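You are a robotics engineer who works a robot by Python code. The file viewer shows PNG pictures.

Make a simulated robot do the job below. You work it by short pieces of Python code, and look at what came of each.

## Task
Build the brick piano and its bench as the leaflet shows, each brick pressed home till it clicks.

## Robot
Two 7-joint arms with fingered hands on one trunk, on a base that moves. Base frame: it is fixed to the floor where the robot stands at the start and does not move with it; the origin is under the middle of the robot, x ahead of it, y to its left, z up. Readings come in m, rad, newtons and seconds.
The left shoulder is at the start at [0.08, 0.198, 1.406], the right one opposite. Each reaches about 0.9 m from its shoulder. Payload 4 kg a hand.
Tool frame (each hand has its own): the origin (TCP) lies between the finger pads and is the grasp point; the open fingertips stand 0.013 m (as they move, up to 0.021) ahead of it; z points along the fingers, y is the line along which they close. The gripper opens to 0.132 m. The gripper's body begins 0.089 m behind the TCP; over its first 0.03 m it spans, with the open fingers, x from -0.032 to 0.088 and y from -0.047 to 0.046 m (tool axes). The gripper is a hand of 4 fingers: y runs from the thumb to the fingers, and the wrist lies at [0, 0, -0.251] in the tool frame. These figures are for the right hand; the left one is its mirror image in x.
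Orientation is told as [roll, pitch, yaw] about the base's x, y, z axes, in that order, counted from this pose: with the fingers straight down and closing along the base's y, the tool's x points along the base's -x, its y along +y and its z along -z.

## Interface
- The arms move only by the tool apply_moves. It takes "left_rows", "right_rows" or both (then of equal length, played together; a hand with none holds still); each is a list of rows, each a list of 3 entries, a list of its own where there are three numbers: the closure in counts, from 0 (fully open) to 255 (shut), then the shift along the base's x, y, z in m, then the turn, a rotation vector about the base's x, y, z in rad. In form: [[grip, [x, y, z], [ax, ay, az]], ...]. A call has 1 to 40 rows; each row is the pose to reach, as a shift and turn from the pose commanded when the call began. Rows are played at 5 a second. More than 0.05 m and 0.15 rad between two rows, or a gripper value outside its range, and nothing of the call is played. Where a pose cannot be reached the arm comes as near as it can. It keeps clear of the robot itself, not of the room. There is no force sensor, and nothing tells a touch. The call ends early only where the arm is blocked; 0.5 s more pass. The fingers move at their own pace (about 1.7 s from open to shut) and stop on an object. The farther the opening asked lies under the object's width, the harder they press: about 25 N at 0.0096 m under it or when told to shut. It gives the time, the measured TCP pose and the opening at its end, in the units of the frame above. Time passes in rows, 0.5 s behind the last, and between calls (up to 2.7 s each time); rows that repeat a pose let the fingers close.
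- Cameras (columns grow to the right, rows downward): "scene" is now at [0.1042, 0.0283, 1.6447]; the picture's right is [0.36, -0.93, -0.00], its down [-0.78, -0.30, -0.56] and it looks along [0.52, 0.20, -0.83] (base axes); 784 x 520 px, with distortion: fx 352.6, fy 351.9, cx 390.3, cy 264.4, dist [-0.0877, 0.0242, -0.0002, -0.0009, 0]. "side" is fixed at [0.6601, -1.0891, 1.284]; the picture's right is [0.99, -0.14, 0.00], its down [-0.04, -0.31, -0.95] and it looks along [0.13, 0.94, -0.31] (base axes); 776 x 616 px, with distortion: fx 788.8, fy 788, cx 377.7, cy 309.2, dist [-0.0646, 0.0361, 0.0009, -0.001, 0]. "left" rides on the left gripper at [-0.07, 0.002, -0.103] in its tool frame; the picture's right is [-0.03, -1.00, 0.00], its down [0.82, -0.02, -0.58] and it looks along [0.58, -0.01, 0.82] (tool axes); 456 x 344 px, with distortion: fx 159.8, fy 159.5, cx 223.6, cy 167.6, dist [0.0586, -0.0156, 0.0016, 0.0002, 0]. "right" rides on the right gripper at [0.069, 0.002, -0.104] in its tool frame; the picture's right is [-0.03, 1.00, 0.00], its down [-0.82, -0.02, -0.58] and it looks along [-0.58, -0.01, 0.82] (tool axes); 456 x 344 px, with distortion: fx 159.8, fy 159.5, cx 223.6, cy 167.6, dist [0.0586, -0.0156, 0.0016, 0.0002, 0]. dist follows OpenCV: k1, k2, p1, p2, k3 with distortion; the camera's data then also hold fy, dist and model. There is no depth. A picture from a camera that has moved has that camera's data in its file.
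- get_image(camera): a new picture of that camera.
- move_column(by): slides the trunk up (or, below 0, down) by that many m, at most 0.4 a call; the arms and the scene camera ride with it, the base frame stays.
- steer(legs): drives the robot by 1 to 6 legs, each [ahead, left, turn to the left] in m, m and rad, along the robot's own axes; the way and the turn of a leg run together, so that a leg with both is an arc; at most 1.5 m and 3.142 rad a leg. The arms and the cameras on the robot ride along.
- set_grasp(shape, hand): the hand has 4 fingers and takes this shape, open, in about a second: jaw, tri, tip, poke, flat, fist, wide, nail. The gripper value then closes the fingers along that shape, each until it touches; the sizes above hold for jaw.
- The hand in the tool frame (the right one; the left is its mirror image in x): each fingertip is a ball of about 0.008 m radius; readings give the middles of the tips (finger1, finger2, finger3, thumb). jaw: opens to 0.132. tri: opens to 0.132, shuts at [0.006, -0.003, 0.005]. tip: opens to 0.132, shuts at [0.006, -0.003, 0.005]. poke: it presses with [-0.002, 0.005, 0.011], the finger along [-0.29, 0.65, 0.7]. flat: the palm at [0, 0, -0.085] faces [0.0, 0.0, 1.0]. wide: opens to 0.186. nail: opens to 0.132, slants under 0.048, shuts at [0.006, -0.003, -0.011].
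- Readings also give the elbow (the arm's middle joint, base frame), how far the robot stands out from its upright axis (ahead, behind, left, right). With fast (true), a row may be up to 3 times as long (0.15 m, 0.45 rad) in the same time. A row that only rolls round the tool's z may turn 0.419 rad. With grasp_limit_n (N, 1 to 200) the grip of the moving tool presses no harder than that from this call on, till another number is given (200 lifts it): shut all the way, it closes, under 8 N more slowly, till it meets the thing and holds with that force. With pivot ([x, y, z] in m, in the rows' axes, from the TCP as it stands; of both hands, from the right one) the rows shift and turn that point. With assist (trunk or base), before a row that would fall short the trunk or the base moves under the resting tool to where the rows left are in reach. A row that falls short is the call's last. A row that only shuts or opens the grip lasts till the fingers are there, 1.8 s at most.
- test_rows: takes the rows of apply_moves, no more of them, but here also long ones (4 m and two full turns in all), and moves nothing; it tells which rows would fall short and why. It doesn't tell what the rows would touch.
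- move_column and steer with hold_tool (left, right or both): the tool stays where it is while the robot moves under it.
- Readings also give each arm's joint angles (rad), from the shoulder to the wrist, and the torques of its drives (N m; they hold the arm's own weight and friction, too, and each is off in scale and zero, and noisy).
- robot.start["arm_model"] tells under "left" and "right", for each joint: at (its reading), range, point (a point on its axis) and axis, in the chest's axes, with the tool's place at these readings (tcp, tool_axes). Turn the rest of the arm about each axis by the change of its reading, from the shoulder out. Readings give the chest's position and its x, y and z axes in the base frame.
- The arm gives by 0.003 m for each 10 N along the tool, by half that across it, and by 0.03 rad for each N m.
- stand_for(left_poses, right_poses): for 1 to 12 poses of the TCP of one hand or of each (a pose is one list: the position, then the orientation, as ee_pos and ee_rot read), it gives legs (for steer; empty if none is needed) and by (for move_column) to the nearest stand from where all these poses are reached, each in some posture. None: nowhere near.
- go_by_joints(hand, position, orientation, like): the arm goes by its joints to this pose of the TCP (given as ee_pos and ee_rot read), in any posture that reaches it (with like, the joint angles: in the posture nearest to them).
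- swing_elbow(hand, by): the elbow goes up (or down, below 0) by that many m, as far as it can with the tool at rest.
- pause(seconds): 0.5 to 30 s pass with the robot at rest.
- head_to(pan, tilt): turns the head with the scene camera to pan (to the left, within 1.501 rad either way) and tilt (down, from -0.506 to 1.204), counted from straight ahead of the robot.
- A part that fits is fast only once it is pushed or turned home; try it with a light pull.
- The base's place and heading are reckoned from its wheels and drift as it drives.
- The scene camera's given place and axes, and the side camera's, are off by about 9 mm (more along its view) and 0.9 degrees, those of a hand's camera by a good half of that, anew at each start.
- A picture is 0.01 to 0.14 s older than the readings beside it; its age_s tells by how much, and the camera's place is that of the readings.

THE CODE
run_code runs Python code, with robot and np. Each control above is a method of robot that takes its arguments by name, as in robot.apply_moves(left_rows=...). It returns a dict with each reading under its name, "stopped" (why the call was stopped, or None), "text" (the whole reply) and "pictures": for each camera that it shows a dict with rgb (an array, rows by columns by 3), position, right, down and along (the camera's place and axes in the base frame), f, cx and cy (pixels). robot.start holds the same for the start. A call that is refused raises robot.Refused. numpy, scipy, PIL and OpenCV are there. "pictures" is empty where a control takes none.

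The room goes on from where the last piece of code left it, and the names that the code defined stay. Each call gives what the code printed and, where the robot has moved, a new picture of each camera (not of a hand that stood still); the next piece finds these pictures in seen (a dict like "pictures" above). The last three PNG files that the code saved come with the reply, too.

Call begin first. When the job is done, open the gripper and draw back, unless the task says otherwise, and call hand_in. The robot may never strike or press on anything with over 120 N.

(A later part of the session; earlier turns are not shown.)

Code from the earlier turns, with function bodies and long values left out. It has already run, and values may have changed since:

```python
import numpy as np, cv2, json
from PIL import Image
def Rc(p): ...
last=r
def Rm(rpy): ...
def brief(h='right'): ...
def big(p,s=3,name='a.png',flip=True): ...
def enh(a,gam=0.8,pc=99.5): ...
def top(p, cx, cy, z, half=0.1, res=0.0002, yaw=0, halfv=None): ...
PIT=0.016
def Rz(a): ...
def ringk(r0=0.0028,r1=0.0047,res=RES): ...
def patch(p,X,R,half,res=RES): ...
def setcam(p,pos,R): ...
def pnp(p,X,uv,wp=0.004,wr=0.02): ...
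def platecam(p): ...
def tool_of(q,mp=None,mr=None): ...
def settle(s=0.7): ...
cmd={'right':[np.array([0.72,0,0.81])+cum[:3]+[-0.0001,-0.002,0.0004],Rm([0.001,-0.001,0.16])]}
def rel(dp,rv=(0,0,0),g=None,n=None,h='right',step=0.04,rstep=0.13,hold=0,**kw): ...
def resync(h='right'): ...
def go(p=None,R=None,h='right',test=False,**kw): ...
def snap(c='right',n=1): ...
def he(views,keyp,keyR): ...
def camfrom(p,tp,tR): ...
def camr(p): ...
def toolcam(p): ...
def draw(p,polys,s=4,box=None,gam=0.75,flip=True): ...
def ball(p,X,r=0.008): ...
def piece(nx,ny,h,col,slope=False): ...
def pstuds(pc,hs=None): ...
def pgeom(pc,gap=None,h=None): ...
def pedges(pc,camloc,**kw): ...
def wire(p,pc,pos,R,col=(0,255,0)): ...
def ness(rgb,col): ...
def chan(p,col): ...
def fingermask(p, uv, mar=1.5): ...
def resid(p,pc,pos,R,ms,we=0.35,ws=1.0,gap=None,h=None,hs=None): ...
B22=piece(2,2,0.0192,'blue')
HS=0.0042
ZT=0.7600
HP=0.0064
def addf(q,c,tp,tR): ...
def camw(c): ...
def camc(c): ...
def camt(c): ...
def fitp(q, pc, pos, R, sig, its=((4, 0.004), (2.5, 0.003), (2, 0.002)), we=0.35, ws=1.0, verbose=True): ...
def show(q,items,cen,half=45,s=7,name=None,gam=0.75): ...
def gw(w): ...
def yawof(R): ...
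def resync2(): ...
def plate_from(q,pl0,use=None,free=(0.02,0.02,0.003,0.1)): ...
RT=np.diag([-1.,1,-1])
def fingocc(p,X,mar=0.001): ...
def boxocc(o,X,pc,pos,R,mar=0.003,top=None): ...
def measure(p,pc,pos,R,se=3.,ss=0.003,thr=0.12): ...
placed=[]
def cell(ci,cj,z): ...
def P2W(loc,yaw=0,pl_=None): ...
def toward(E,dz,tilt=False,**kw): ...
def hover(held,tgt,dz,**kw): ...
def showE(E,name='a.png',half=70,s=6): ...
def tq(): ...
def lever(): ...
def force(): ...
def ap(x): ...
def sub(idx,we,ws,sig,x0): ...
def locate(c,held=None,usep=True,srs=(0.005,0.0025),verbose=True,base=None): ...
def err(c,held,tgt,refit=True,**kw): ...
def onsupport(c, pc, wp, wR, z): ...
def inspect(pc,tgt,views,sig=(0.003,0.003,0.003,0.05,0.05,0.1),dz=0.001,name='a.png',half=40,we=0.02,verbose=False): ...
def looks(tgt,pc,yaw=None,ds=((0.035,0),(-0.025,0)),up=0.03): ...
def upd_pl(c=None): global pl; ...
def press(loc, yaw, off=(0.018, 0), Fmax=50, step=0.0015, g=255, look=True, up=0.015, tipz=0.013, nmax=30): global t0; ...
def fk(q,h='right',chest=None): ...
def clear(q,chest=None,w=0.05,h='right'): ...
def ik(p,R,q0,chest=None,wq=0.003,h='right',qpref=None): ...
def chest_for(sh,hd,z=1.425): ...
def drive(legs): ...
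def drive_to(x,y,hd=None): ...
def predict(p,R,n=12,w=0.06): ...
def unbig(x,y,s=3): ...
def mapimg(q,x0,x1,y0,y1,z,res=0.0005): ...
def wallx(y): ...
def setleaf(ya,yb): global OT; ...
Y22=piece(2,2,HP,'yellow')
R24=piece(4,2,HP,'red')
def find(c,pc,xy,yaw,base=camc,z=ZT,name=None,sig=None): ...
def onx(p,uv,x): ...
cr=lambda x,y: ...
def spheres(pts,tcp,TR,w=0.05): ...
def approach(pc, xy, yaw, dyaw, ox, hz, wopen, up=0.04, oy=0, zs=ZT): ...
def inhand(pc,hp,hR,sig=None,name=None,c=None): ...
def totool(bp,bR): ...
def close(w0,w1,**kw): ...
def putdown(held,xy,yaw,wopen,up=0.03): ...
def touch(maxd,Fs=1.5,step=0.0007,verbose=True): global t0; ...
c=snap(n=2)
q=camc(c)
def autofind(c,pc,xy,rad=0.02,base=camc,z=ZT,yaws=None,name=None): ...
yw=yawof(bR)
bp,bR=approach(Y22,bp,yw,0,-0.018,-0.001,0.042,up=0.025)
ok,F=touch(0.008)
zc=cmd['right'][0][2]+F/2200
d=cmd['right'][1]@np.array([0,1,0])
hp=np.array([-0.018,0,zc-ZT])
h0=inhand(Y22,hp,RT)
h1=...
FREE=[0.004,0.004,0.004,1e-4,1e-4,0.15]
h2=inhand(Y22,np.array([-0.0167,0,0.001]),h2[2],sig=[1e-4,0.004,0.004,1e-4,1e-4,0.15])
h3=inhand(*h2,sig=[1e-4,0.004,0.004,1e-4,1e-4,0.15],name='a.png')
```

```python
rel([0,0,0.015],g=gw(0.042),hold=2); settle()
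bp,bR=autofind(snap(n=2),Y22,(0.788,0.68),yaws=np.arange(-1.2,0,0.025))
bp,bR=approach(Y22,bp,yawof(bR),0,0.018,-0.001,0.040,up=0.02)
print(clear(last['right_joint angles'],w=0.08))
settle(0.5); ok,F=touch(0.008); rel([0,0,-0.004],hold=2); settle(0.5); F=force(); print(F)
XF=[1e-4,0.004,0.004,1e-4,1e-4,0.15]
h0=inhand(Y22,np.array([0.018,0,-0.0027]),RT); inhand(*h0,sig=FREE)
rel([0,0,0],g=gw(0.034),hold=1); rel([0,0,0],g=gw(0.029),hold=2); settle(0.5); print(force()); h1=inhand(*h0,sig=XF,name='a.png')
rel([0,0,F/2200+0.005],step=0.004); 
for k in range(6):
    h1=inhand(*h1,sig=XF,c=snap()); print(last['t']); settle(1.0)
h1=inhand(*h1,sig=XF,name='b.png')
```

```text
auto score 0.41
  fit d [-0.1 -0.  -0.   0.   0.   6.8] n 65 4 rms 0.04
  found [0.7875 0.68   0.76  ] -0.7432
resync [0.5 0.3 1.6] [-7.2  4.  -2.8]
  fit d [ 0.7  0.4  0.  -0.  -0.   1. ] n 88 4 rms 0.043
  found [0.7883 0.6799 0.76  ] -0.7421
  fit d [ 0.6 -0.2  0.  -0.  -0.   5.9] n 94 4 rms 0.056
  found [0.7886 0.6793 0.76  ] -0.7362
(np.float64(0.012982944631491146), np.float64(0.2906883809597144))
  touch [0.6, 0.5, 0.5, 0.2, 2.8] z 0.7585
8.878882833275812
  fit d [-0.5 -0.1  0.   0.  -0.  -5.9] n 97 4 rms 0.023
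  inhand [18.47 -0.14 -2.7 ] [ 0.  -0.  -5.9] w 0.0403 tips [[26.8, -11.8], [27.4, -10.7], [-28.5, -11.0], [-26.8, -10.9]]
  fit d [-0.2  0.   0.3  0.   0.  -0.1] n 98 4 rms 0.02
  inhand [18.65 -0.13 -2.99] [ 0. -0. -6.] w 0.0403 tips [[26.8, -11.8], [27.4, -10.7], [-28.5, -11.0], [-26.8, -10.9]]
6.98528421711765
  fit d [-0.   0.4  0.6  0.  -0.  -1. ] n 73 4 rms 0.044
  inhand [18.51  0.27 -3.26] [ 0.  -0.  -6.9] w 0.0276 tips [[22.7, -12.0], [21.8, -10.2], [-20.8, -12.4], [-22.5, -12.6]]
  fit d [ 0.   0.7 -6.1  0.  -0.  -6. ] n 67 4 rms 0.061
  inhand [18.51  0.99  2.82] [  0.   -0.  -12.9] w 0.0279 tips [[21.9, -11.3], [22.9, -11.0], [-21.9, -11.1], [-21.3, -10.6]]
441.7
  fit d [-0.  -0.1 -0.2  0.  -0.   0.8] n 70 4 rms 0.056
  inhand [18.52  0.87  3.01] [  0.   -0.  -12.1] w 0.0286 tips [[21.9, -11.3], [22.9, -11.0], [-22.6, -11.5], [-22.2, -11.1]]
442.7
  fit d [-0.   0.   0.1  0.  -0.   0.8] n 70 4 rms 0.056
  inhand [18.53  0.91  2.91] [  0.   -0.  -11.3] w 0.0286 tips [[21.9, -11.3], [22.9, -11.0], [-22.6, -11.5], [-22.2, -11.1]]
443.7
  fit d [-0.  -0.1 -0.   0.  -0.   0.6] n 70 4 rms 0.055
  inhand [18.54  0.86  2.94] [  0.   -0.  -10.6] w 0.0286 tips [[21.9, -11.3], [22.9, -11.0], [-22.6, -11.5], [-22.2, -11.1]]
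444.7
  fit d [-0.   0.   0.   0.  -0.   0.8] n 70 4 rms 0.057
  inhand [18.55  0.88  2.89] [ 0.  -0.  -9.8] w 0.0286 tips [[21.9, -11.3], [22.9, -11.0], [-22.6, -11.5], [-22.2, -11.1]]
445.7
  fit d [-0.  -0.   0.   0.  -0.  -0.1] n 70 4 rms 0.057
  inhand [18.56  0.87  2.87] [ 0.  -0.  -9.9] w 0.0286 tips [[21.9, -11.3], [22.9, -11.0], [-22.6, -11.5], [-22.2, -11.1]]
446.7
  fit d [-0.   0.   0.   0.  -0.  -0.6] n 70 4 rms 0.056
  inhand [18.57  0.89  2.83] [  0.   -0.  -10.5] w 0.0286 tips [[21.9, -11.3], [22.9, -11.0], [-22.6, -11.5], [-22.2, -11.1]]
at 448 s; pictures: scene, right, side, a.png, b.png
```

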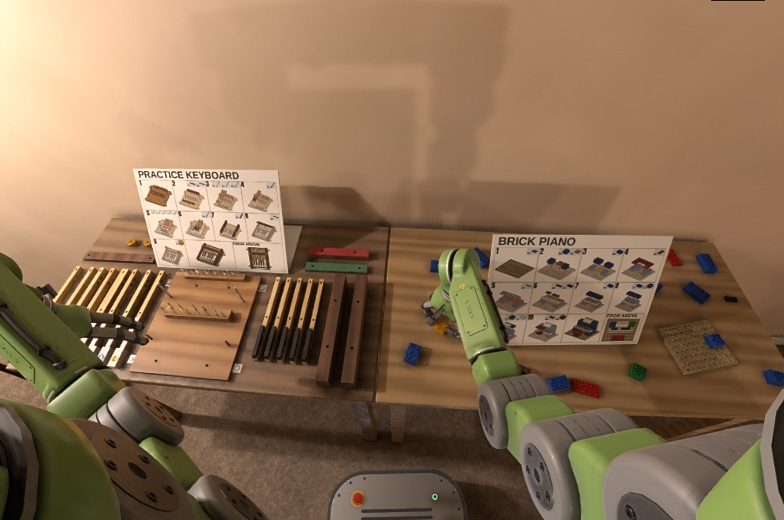

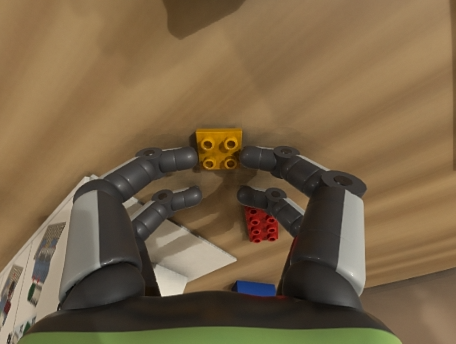

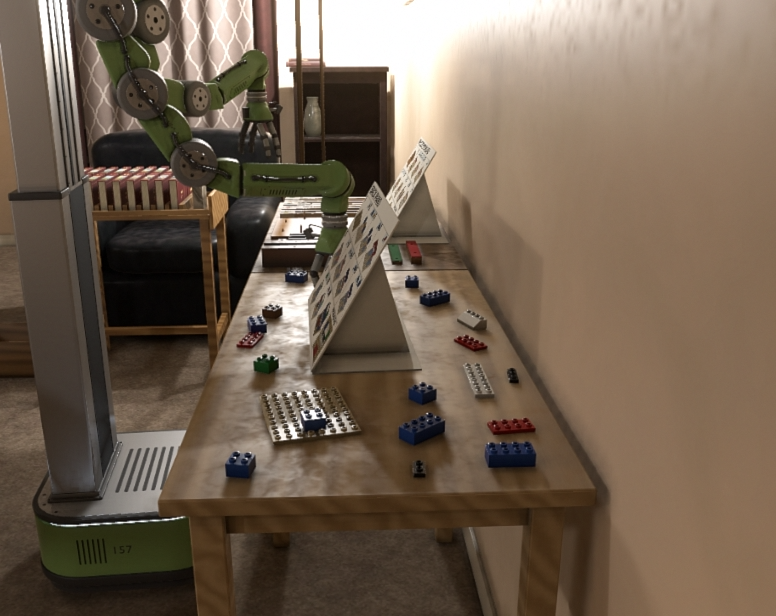

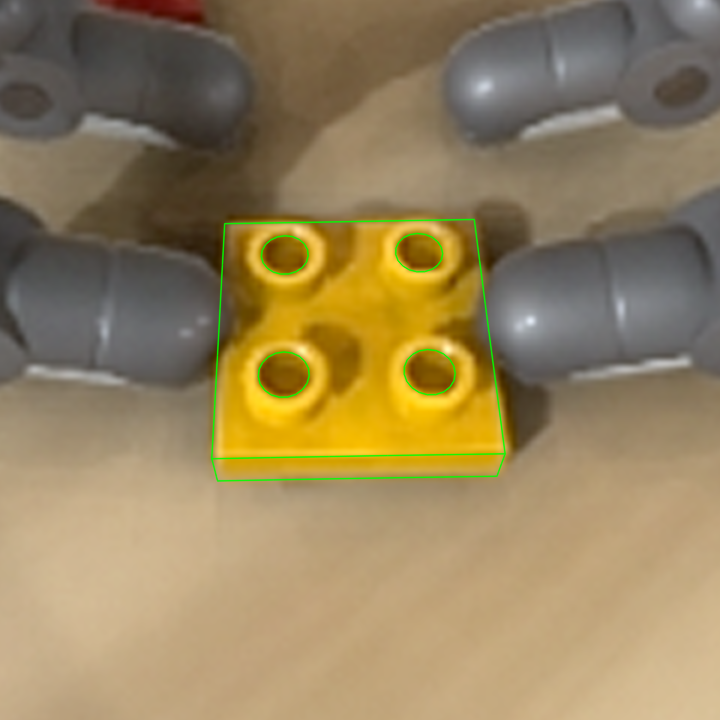

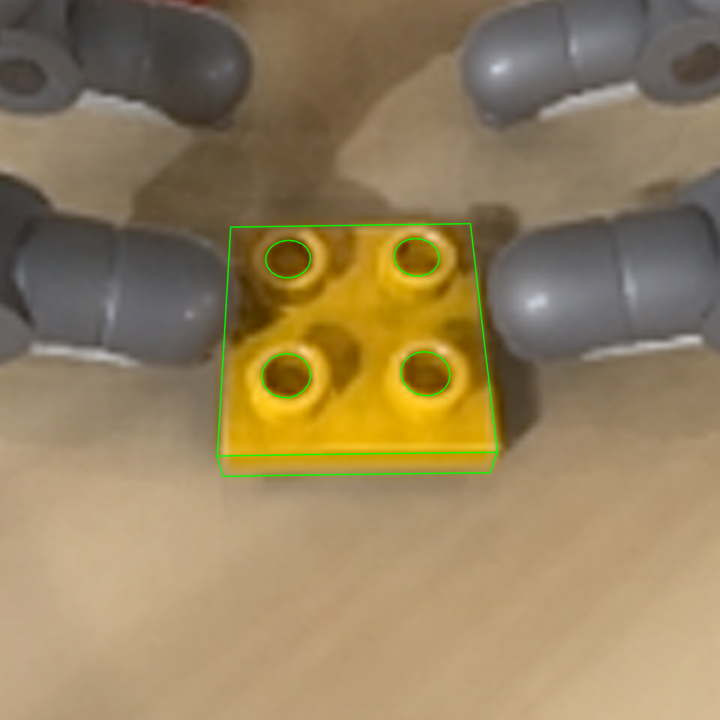

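```python
rel([0,0,0],g=gw(0.040),hold=2); settle(0.5); t0=tq()[3]
rel([0,0,-0.0115],step=0.004); settle(0.5); F=force(); print(F)
h0=inhand(Y22,np.array([0.018,0,-0.003]),RT)
rel([0,0,0],g=gw(0.032),hold=1); rel([0,0,0],g=gw(0.018),hold=2); settle(0.5); print(force()); h1=inhand(*h0,sig=XF,name='a.png')
rel([0,0,F/2200+0.008],step=0.008); 
for k in range(6):
    h1=inhand(*h1,sig=XF,c=snap()); print(last['t']); settle(1.0)
h1=inhand(*h1,sig=XF,name='b.png')
```

```text
9.830125888908992
  fit d [ -0.6   0.7   0.   -0.   -0.  -10.8] n 98 4 rms 0.028
  inhand [18.64  0.7  -3.  ] [ -0.   -0.  -10.8] w 0.0404 tips [[26.7, -10.2], [26.9, -11.5], [-28.1, -9.9], [-27.7, -10.7]]
11.389947376927772
  fit d [-0.  -0.9  0.2 -0.  -0.  -4.2] n 66 4 rms 0.045
  inhand [18.69 -0.2  -3.19] [ -0.  -0. -15.] w 0.0223 tips [[20.6, -12.3], [13.3, -12.6], [-14.3, -12.2], [-20.8, -12.1]]
  fit d [-0.1  0.  -4.9  0.  -0.   0.3] n 62 4 rms 0.189
  inhand [18.76 -0.17  1.76] [ -0.   -0.  -14.7] w 0.0194 tips [[20.5, -11.2], [13.3, -12.6], [-14.3, -12.2], [-20.6, -10.1]]
454.8
  fit d [ -0.1  -0.1  -0.2   0.   -0.  -17.5] n 61 4 rms 0.133
  inhand [18.84 -0.26  2.  ] [  0.   -0.  -32.2] w 0.0199 tips [[19.2, -11.2], [11.3, -13.8], [-12.4, -14.0], [-20.6, -10.1]]
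455.8
  fit d [-0.   0.1  0.   0.  -0.  17.6] n 61 4 rms 0.186
  inhand [18.89 -0.2   1.98] [  0.   -0.  -14.7] w 0.0197 tips [[19.2, -11.2], [13.2, -12.8], [-13.8, -13.0], [-20.6, -10.1]]
456.8
  fit d [-0.   0.1  0.6  0.  -0.  28.6] n 63 4 rms 0.167
  inhand [18.92 -0.12  1.42] [-0.  -0.  13.9] w 0.0208 tips [[19.2, -11.2], [13.2, -12.8], [-15.1, -12.8], [-20.6, -10.8]]
457.8
  fit d [ -0.    0.1  -1.    0.   -0.  -43.2] n 62 4 rms 0.098
  inhand [18.96 -0.01  2.46] [  0.   -0.  -29.3] w 0.0199 tips [[19.2, -11.2], [13.2, -12.8], [-15.1, -12.8], [-21.2, -9.7]]
458.8
  fit d [-0.   0.1  0.2 -0.  -0.   1.4] n 62 4 rms 0.094
  inhand [19.    0.04  2.3 ] [  0.   -0.  -27.8] w 0.0205 tips [[19.2, -11.2], [13.3, -13.4], [-14.0, -14.6], [-21.3, -11.0]]
459.8
  fit d [-0.   0.   0.1  0.  -0.   0.3] n 62 4 rms 0.092
  inhand [19.05  0.04  2.24] [  0.   -0.  -27.6] w 0.0205 tips [[19.2, -11.2], [13.3, -13.4], [-14.0, -14.6], [-21.3, -11.0]]
at 461 s; pictures: scene, right, side, a.png, b.png
```

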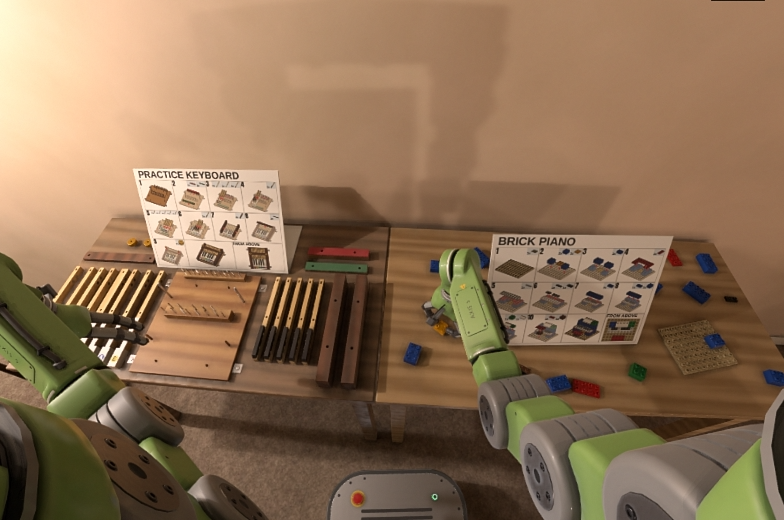

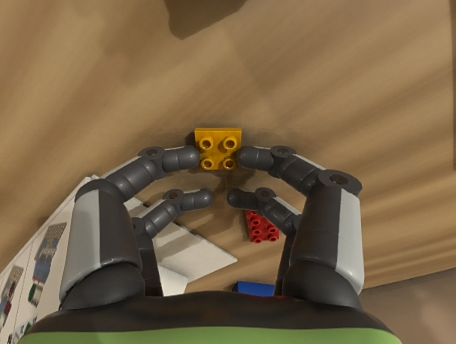

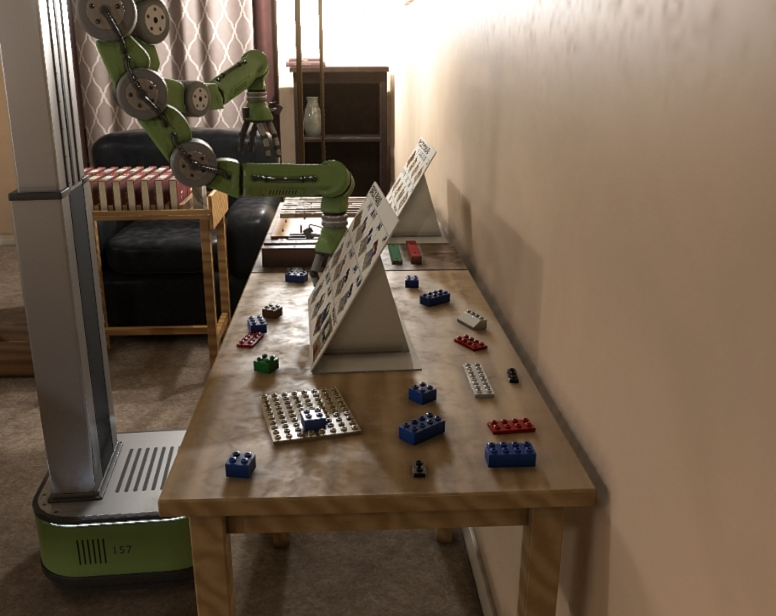

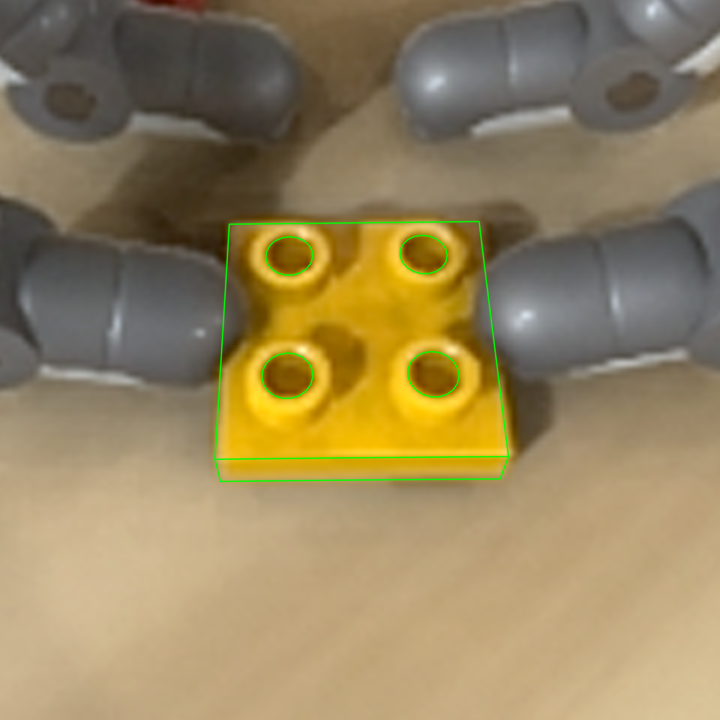

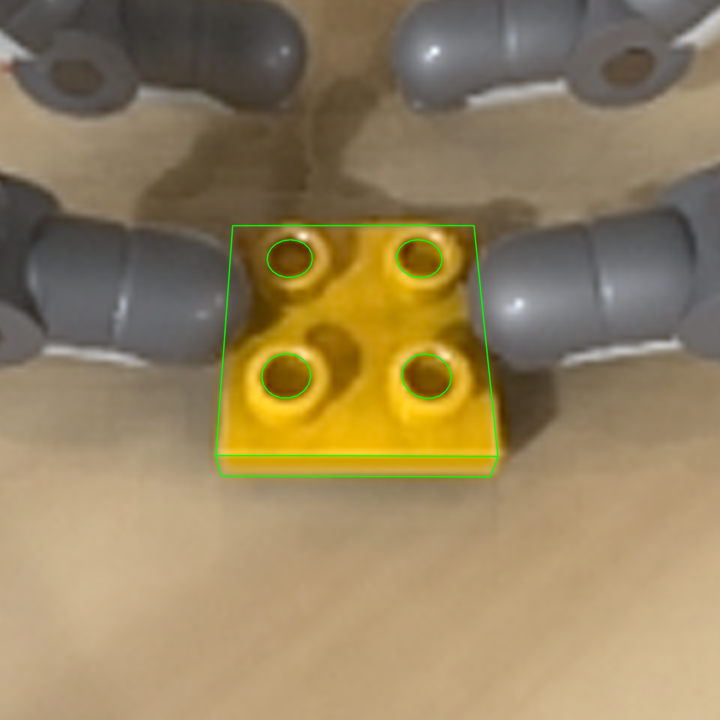

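```python
rel([0,0,0.008],step=0.008); h1=(Y22,np.array([0.0187,0,0.002]),h1[2])
for k in range(5):
    c=snap(); inhand(*h1,sig=[0.0003,0.004,0.004,0.2,0.2,0.15],c=c); print(last['t']); settle(4.0)
h2=inhand(*h1,sig=[0.0003,0.004,0.004,0.2,0.2,0.15],name='b.png')
```

```text
fit d [ -0.    0.1   0.    7.5 -59.1   3.4] n 68 4 rms 0.032
  inhand [18.7   0.12  1.97] [  6.7 -59.2 -24.2] w 0.0205 tips [[19.2, -11.2], [13.3, -13.4], [-14.0, -14.6], [-21.3, -11.0]]
461.3
  fit d [  0.1  -0.    0.9  42.4 -72.7  44. ] n 65 4 rms 0.041
  inhand [18.62 -0.    1.13] [ 41.4 -73.3  16.4] w 0.0205 tips [[19.2, -11.2], [15.1, -12.7], [-14.0, -14.6], [-20.8, -10.2]]
465.3
  fit d [  0.1   0.4   0.7  26.4 -68.1  46.1] n 67 4 rms 0.038
  inhand [18.61  0.39  1.31] [ 25.5 -68.4  18.6] w 0.0204 tips [[21.3, -10.8], [15.1, -12.7], [-14.8, -13.4], [-20.1, -10.4]]
469.3
  fit d [  0.1   0.3   0.7  24.  -67.8  45.2] n 67 4 rms 0.041
  inhand [18.61  0.34  1.34] [ 23.1 -68.2  17.7] w 0.0204 tips [[21.3, -10.8], [15.1, -12.7], [-14.8, -13.4], [-20.1, -10.4]]
473.3
  fit d [  0.1   0.4   0.7  24.7 -68.2  45.5] n 67 4 rms 0.041
  inhand [18.61  0.35  1.33] [ 23.7 -68.5  18. ] w 0.0204 tips [[21.3, -10.8], [15.1, -12.7], [-14.8, -13.4], [-20.1, -10.4]]
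477.3
  fit d [  0.1   0.3   0.7  23.9 -68.1  45.1] n 67 4 rms 0.041
  inhand [18.61  0.34  1.33] [ 23.  -68.5  17.6] w 0.0204 tips [[21.3, -10.8], [15.1, -12.7], [-14.8, -13.4], [-20.1, -10.4]]
at 481 s; pictures: scene, right, side, b.png
```

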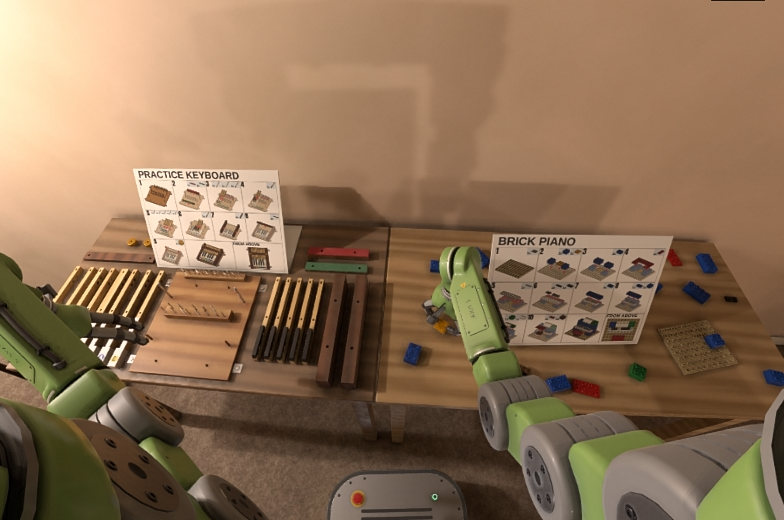

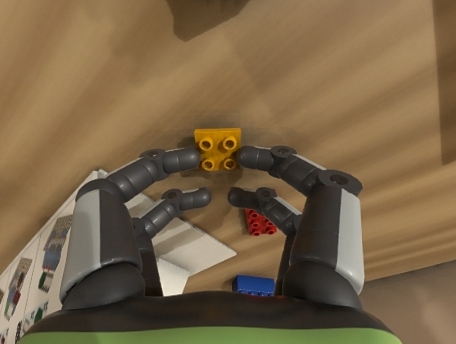

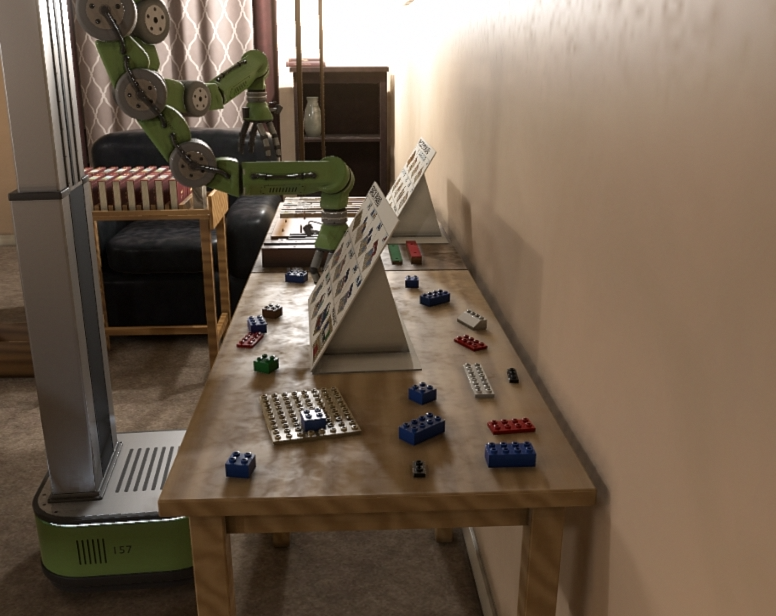

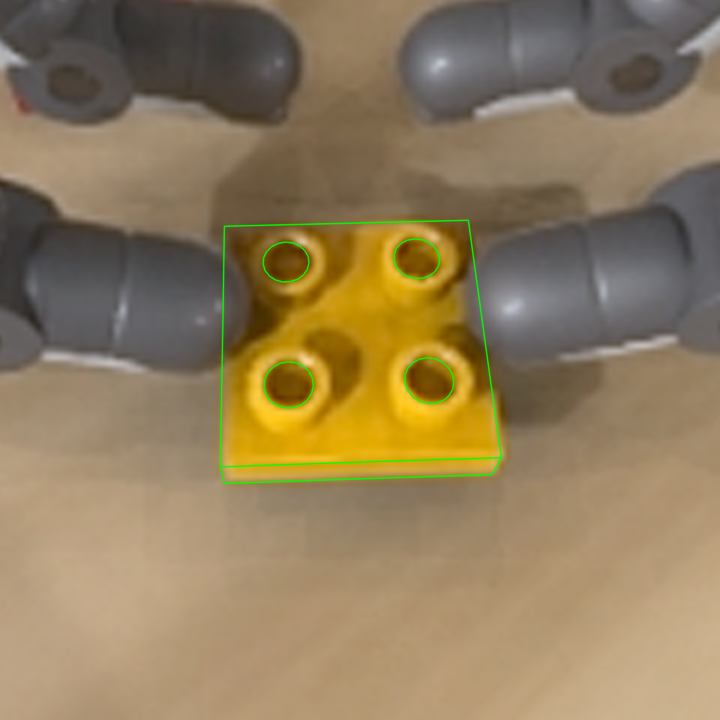

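```python
go([0.79,0.68,0.81],step=0.012); go([0.68,0.66,0.812],[0,0,-0.3],step=0.02); go([0.655,0.62,0.812],[0,0,0.8],step=0.02); settle(0.5)
TS=[0.001,0.004,0.004,0.2,0.2,0.15]
h2=inhand(*h2,sig=TS)
drive_to(0.29,0.2,0.0); h2=inhand(*h2,sig=TS)
go([0.70,0.02,0.815],[0,0,1.70],step=0.02); resync2(); h2=inhand(*h2,sig=TS)
c=snap(n=2); q=locate(c,h2,srs=(0.007,0.005,0.0025)); big(c)
th=np.linspace(0,2*np.pi,12)
Image.fromarray(draw(q,[(w+0.0028*np.c_[np.cos(th),np.sin(th),0*th],(255,0,255)) for w in q['X']]+wire(q,B22,*P2W(*placed[0][1:])),3)).save('a.png')
```

```text
fit d [0. 0. 0. 0. 0. 0.] n 0 0 rms 0.0
  inhand [18.61  0.34  1.33] [ 23.  -68.5  17.6] w 0.0172 tips [[17.0, -11.2], [17.3, -11.2], [-16.6, -11.5], [-16.5, -11.1]]
base [0.2849, 0.1849, -0.012] R [0.6664, -0.0093, 0.813] L [0.6482, 0.7397, 1.0043]
  fit d [   0.3    1.4    4.1 -166.   127.8   49.9] n 14 2 rms 0.053
  inhand [18.59  1.6  -2.76] [-145.7   57.4   63.1] w 0.0172 tips [[17.0, -11.2], [17.3, -11.2], [-16.6, -11.5], [-16.5, -11.1]]
resync [ 0.2  1.3 -2.3] [ 1.4 -2.8 -2. ]
  fit d [  -0.1    4.1    7.3  134.8 -426.8  -73.5] n 39 2 rms 0.075
  inhand [18.56  6.72 -9.42] [   2.6 -368.9   15.8] w 0.0172 tips [[17.0, -11.2], [17.3, -11.2], [-16.6, -11.5], [-16.5, -11.1]]
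  loc n 44 rms 0.096 tool-cmd [3.2 0.7 0.7] [2.4 0.8 3.4]
at 495 s; pictures: scene, right, left, side, a.png
```

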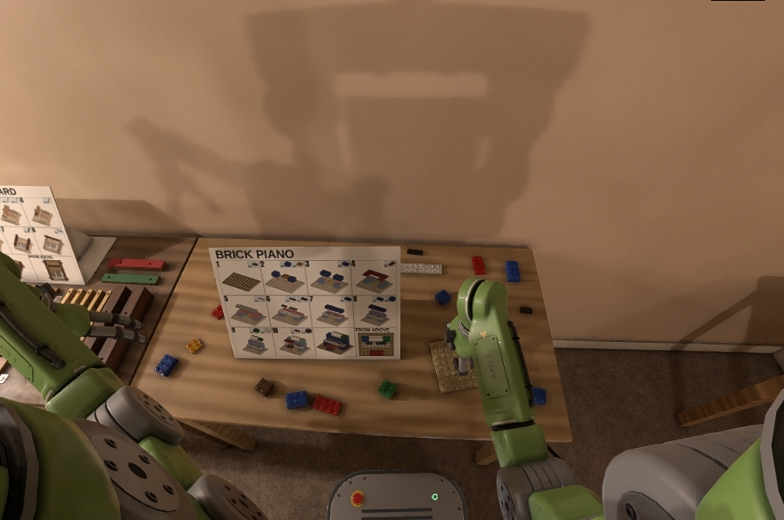

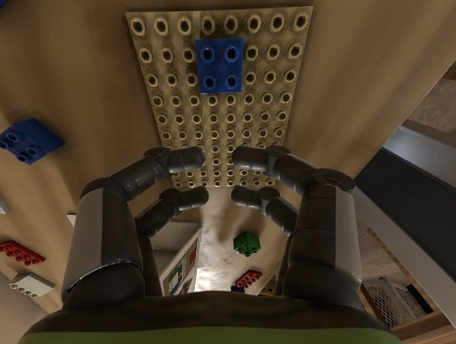

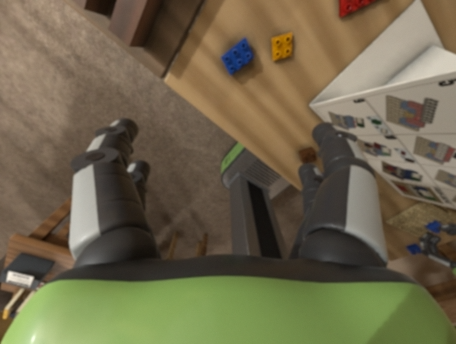

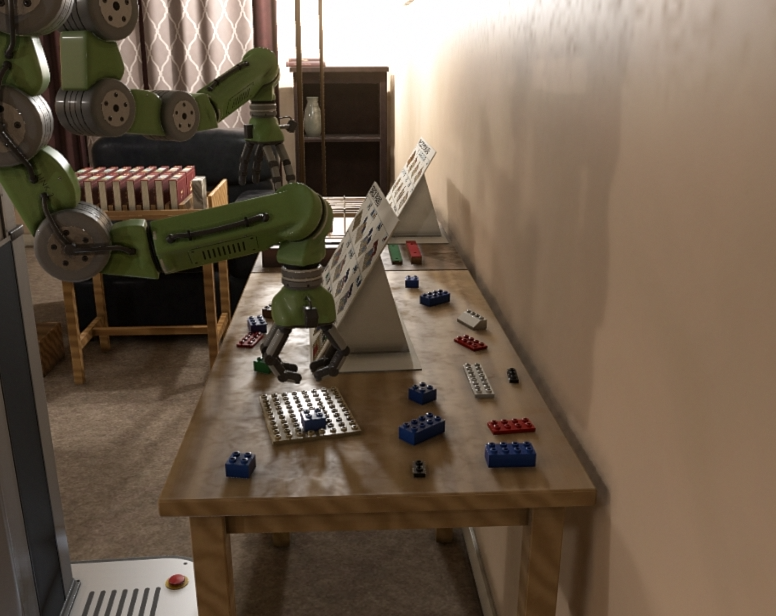

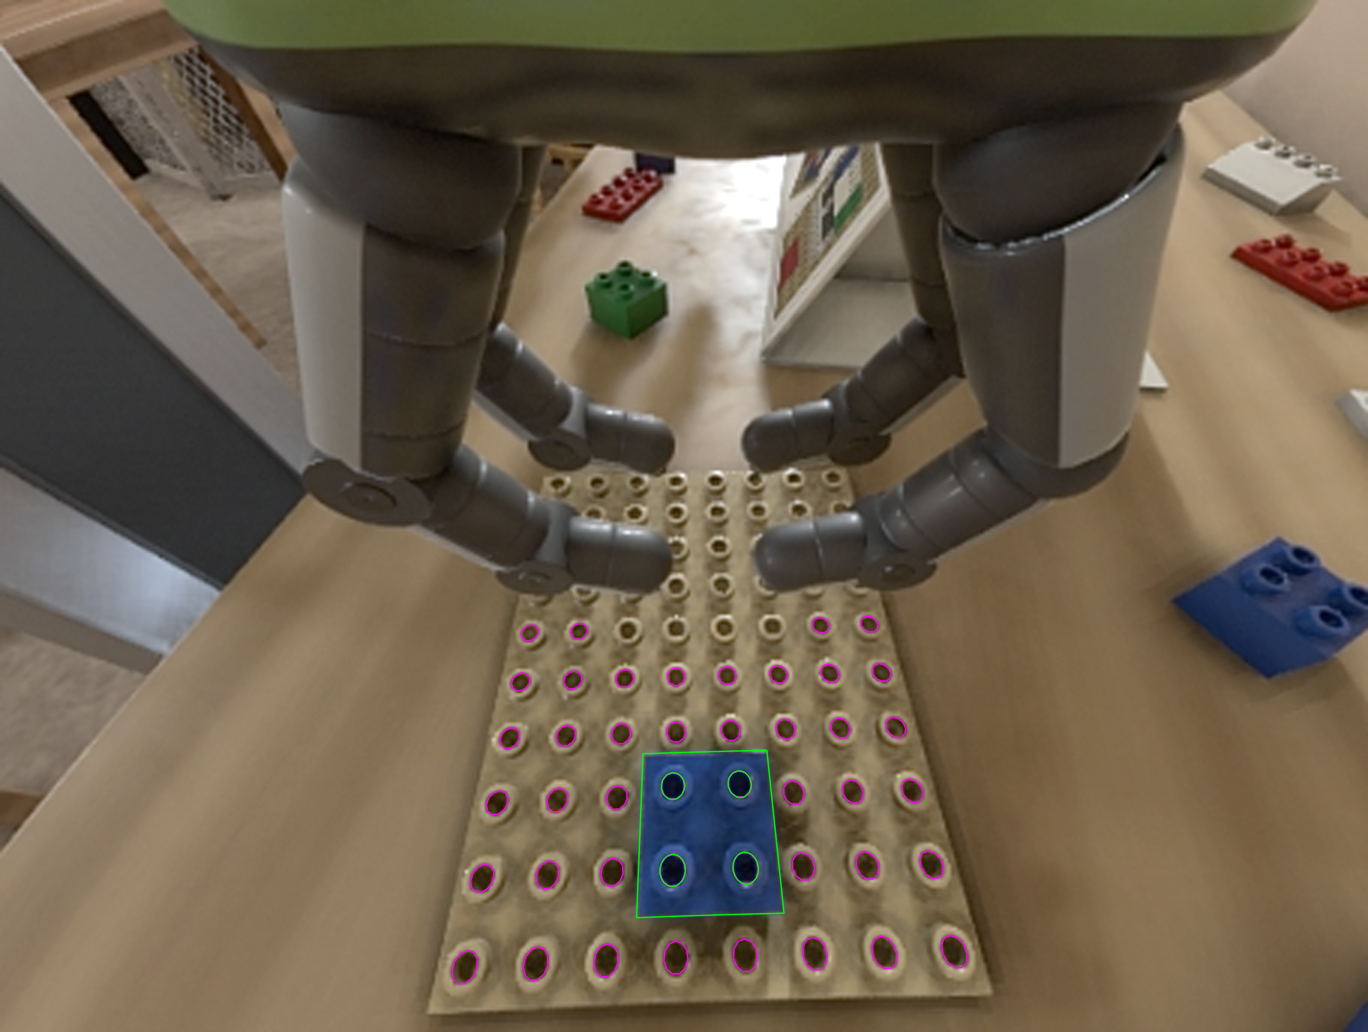

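```python
upd_pl()
go([0.66,0.08,0.84],[0,0,0.2],g=gw(0.046)); predict([0.61,0.31,0.82],[0,0,-1.2]); go([0.61,0.31,0.82],[0,0,-1.2]); resync2()
c=snap(n=2); bp,bR=autofind(c,R24,(0.612,0.322),name='a.png'); brief()
```

```text
plate shift [-3.3 -0.8 -0.7] -3.7 54 0.09
  predict: ik err 0.0 leaflet 0.071 (end 0.081 ) wall 0.389 q [-0.93  0.15  0.08  1.53  2.36  2.21  2.9 ]
resync [-1.9 -0.2  1. ] [ 2.7 -4.3  2. ]
  auto score 0.44
  fit d [-0.2  0.2 -0.  -0.  -0.   9.2] n 127 8 rms 0.039
  found [0.6065 0.3399 0.76  ] 1.2384
right [0.6087, 0.3097, 0.8214] [0.005, 0.001, -1.198] w 0.044 q [-0.932, 0.141, 0.087, 1.55, 2.356, 2.213, 2.902] base [0.2848, 0.1849, -0.012] t 501.3
at 501 s; pictures: scene, right, side, a.png
```

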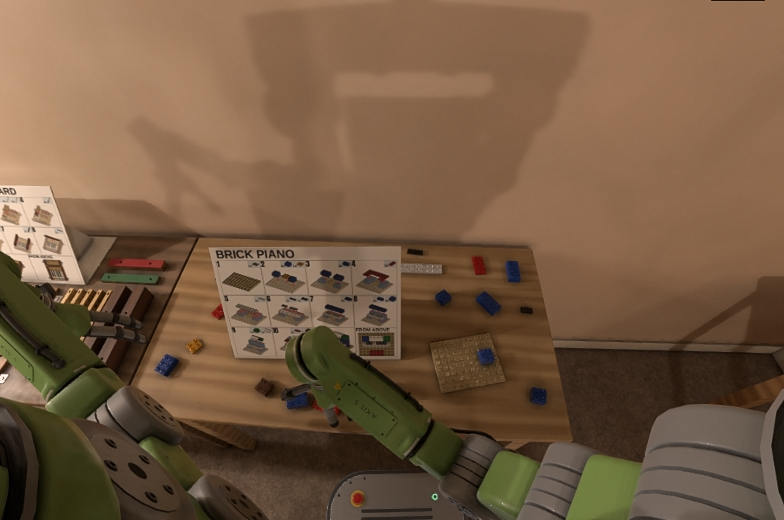

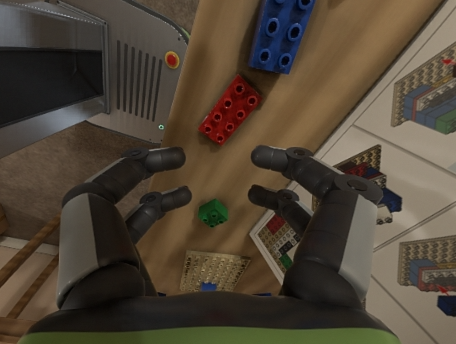

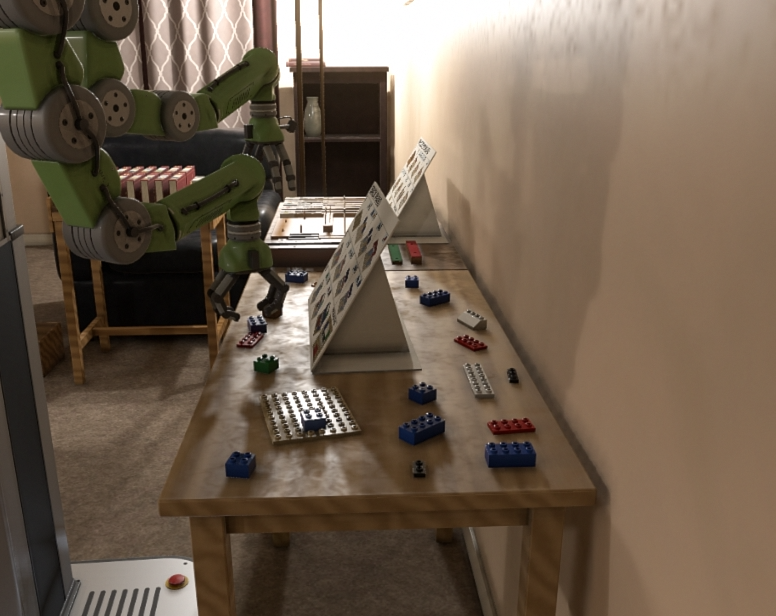

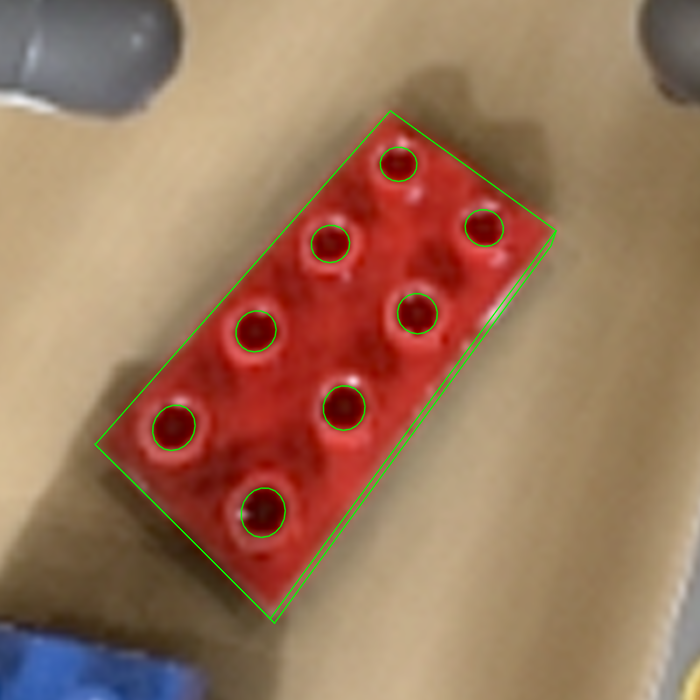

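```python
go([0.6065,0.33,0.81],[0,0,0.0]); 
bp,bR=approach(R24,bp,yawof(bR),0,0,-0.001,0.040,up=0.035)
settle(0.5); ok,F=touch(0.008); rel([0,0,-0.004],hold=2); settle(0.5); F=force(); print(F)
h0=inhand(R24,np.array([0,0,-0.003]),RT); inhand(*h0,sig=FREE)
rel([0,0,0],g=gw(0.032),hold=1); rel([0,0,0],g=gw(0.014),hold=2); settle(0.5); print(force()); h1=inhand(*h0,sig=TS,name='a.png')
rel([0,0,F/2200+0.012],step=0.008)
TS=[0.0003,0.004,0.004,0.2,0.2,0.15]
h1=inhand(*h1,sig=TS); h1=(R24,np.r_[h0[1][0],h1[1][1:]],h1[2])
for k in range(6):
    rel([0.01*(-1)**k,-0.04*(-1)**k,0],step=0.02); h2=inhand(*h1,sig=TS,c=snap()); print(last['t'])
    if last['right_grip_width']<0.016: break
h2=inhand(*h1,sig=TS,name='b.png')
```

```text
resync [ 1.3  0.3 -0. ] [-0.6  1.3 -1.4]
  fit d [ 1.1 -1.4 -0.  -0.   0.   2.7] n 110 8 rms 0.033
  found [0.6082 0.3404 0.76  ] 1.2411
  fit d [ 0.3  0.   0.   0.  -0.  -5.6] n 121 8 rms 0.056
  found [0.6083 0.3407 0.76  ] 1.2355
  touch [-0.1, -0.8, -0.6, -0.4, 0.8, 1.4, 2.3] z 0.7571
11.126342486228094
  fit d [-0.2  0.1  0.   0.  -0.   3.1] n 125 8 rms 0.031
  inhand [ 0.22  0.12 -3.  ] [ 0.  -0.   3.1] w 0.0403 tips [[26.8, -10.4], [26.8, -11.1], [-28.3, -11.1], [-28.5, -11.1]]
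  fit d [-0.3  0.   0.3  0.   0.   0.2] n 125 8 rms 0.026
  inhand [ 0.48  0.14 -3.34] [ 0.  -0.   3.3] w 0.0403 tips [[26.8, -10.4], [26.8, -11.1], [-28.3, -11.1], [-28.5, -11.1]]
7.326641001737033
  fit d [-0.3 -0.4  1.9  8.  -4.8 -8.7] n 72 8 rms 0.031
  inhand [ 0.5  -0.32 -4.86] [ 8.  -4.8 -5.6] w 0.0291 tips [[21.6, -12.3], [21.2, -12.4], [-20.4, -13.1], [-20.9, -13.0]]
  fit d [-0.1 -0.1 -0.2 -1.6  0.2 -2.1] n 74 8 rms 0.024
  inhand [ 0.55 -0.46 -4.66] [ 6.4 -4.7 -7.7] w 0.0289 tips [[21.6, -12.3], [21.2, -12.4], [-20.4, -13.1], [-21.6, -11.9]]
  fit d [-0.1 -0.  -0.2  0.9 -6.  -0.7] n 72 8 rms 0.031
  inhand [ 0.35 -0.48 -4.48] [  7.2 -10.7  -8.4] w 0.0288 tips [[21.6, -12.3], [21.2, -12.4], [-20.4, -13.1], [-21.6, -11.9]]
520.3
  fit d [-0.2 -0.1 -0.2 -0.4 -2.1 -1.1] n 72 8 rms 0.027
  inhand [ 0.38 -0.52 -4.45] [ 6.  -6.7 -8.8] w 0.0288 tips [[21.6, -12.3], [21.2, -12.4], [-20.4, -13.1], [-21.6, -11.9]]
521.4
  fit d [-0.1 -0.  -0.3  2.4 -4.6 -0.6] n 72 8 rms 0.035
  inhand [ 0.3  -0.5  -4.36] [ 8.7 -9.3 -8.3] w 0.0288 tips [[21.6, -12.3], [21.2, -12.4], [-20.4, -13.1], [-21.6, -11.9]]
522.4
  fit d [-0.1 -0.1 -0.3 -0.1 -0.4 -1.3] n 72 8 rms 0.029
  inhand [ 0.37 -0.55 -4.38] [ 6.2 -5.1 -9. ] w 0.0288 tips [[21.6, -12.3], [21.2, -12.4], [-20.4, -13.1], [-21.6, -11.9]]
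523.4
  fit d [-0.1 -0.  -0.4  4.  -3.4 -0.6] n 72 8 rms 0.031
  inhand [ 0.29 -0.51 -4.29] [10.4 -8.1 -8.2] w 0.0281 tips [[21.6, -12.3], [21.2, -12.4], [-20.4, -13.1], [-21.6, -11.9]]
524.4
  fit d [-0.1 -0.1 -0.3  2.   0.6 -0.8] n 72 8 rms 0.028
  inhand [ 0.37 -0.55 -4.31] [ 8.4 -4.  -8.5] w 0.0281 tips [[21.6, -12.3], [21.2, -12.4], [-20.4, -13.1], [-21.6, -11.9]]
525.5
  fit d [-0.2 -0.1 -0.3  1.9  0.7 -0.8] n 72 8 rms 0.027
  inhand [ 0.37 -0.55 -4.32] [ 8.3 -4.  -8.5] w 0.0281 tips [[21.6, -12.3], [21.2, -12.4], [-20.4, -13.1], [-21.6, -11.9]]
at 525 s; pictures: scene, right, side, a.png, b.png
```

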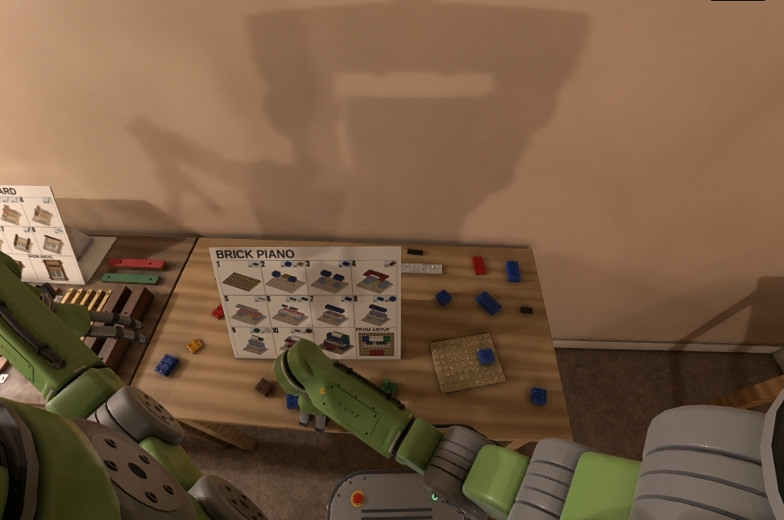

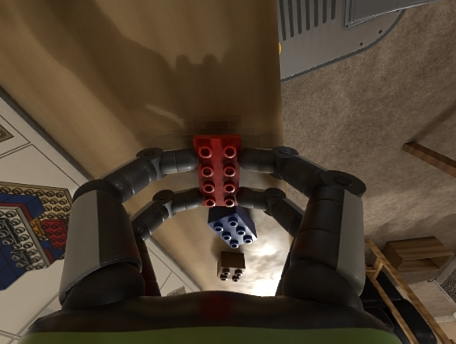

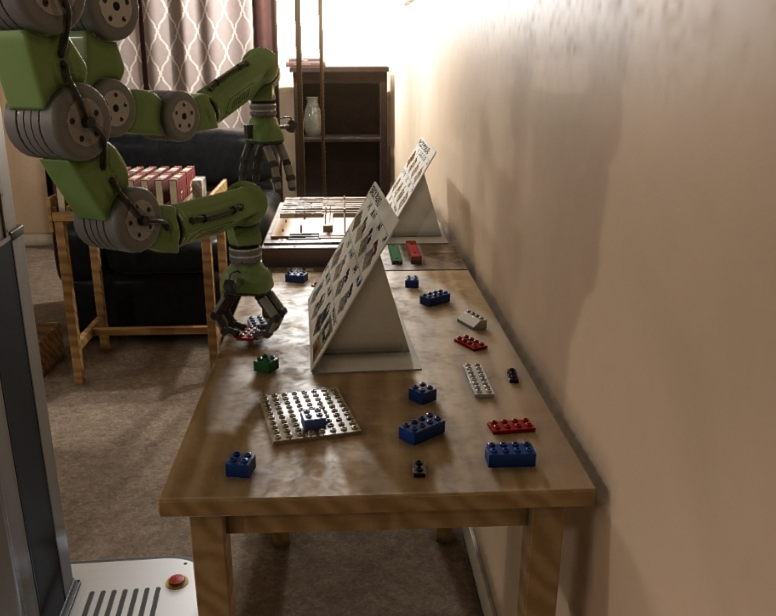

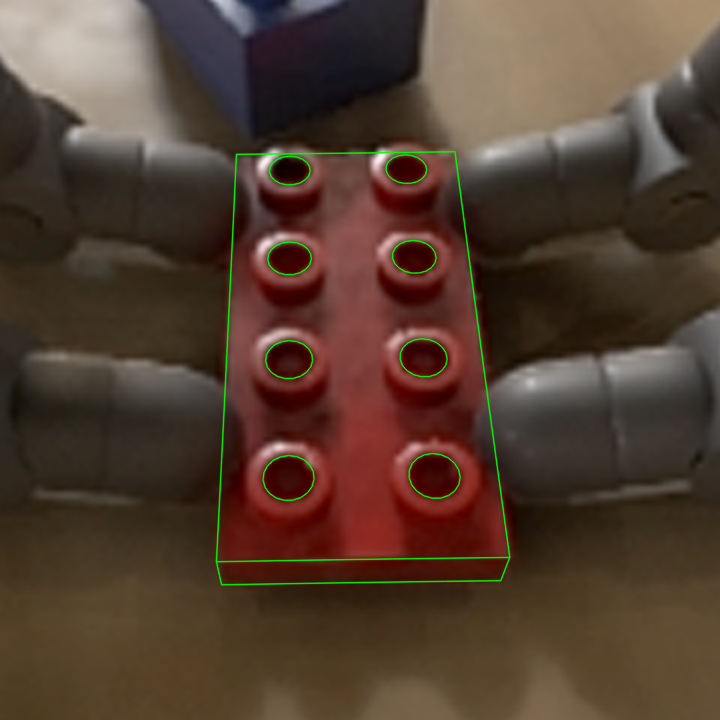

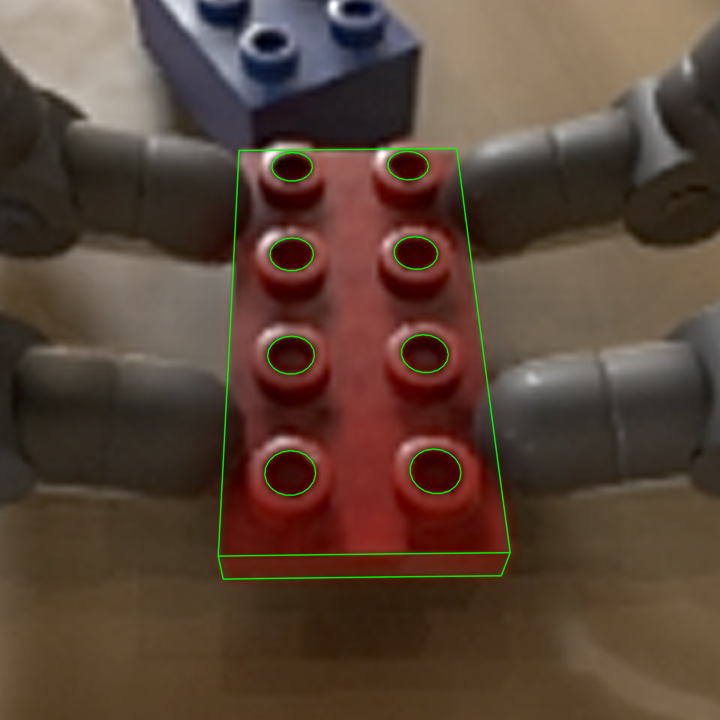

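```python
rel([0.012,-0.04,0],step=0.02)
for k in range(6):
    settle(10); h2=inhand(*h1,sig=TS,c=snap()); print(last['t'])
    if last['right_grip_width']<0.016: break
h2=inhand(*h1,sig=TS,name='b.png')
```

```text
fit d [-0.2 -0.2 -2.1 42.3 -6.7 -9.8] n 69 8 rms 0.029
  inhand [ 0.37 -0.65 -2.58] [ 48.6 -11.4 -17.4] w 0.0281 tips [[20.9, -11.9], [20.3, -13.3], [-20.7, -12.1], [-20.8, -12.1]]
536.6
  fit d [-0.  -0.1 -2.6 37.8  0.1  4.3] n 67 8 rms 0.038
  inhand [ 0.25 -0.59 -2.07] [44.2 -4.7 -3.3] w 0.0278 tips [[19.8, -11.9], [19.2, -12.1], [-20.7, -12.1], [-22.2, -12.0]]
546.6
  fit d [ -0.   -0.   -3.2  40.3 -20.4  -2.8] n 70 8 rms 0.029
  inhand [ 0.26 -0.48 -1.45] [ 46.7 -25.2 -10.5] w 0.0273 tips [[19.8, -11.9], [19.2, -12.1], [-20.7, -12.1], [-20.5, -11.6]]
556.6
  fit d [ -0.   -0.   -3.2  41.6 -20.7  -2.8] n 69 8 rms 0.028
  inhand [ 0.24 -0.47 -1.42] [ 47.9 -25.5 -10.5] w 0.0273 tips [[19.8, -11.9], [19.2, -12.1], [-20.7, -12.1], [-20.5, -11.6]]
566.6
  fit d [ -0.   -0.   -3.2  41.3 -20.8  -2.8] n 69 8 rms 0.029
  inhand [ 0.24 -0.46 -1.42] [ 47.6 -25.6 -10.4] w 0.0273 tips [[19.8, -11.9], [19.2, -12.1], [-20.7, -12.1], [-20.5, -11.6]]
576.6
  fit d [ -0.   -0.   -3.2  40.9 -20.4  -2.6] n 69 8 rms 0.027
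  inhand [ 0.24 -0.47 -1.43] [ 47.2 -25.2 -10.3] w 0.0273 tips [[19.8, -11.9], [19.2, -12.1], [-20.7, -12.1], [-20.5, -11.6]]
586.6
  fit d [ -0.   -0.   -3.2  41.2 -20.4  -2.7] n 69 8 rms 0.028
  inhand [ 0.24 -0.47 -1.43] [ 47.5 -25.2 -10.3] w 0.0273 tips [[19.8, -11.9], [19.2, -12.1], [-20.7, -12.1], [-20.5, -11.6]]
at 587 s; pictures: scene, right, side, b.png
```

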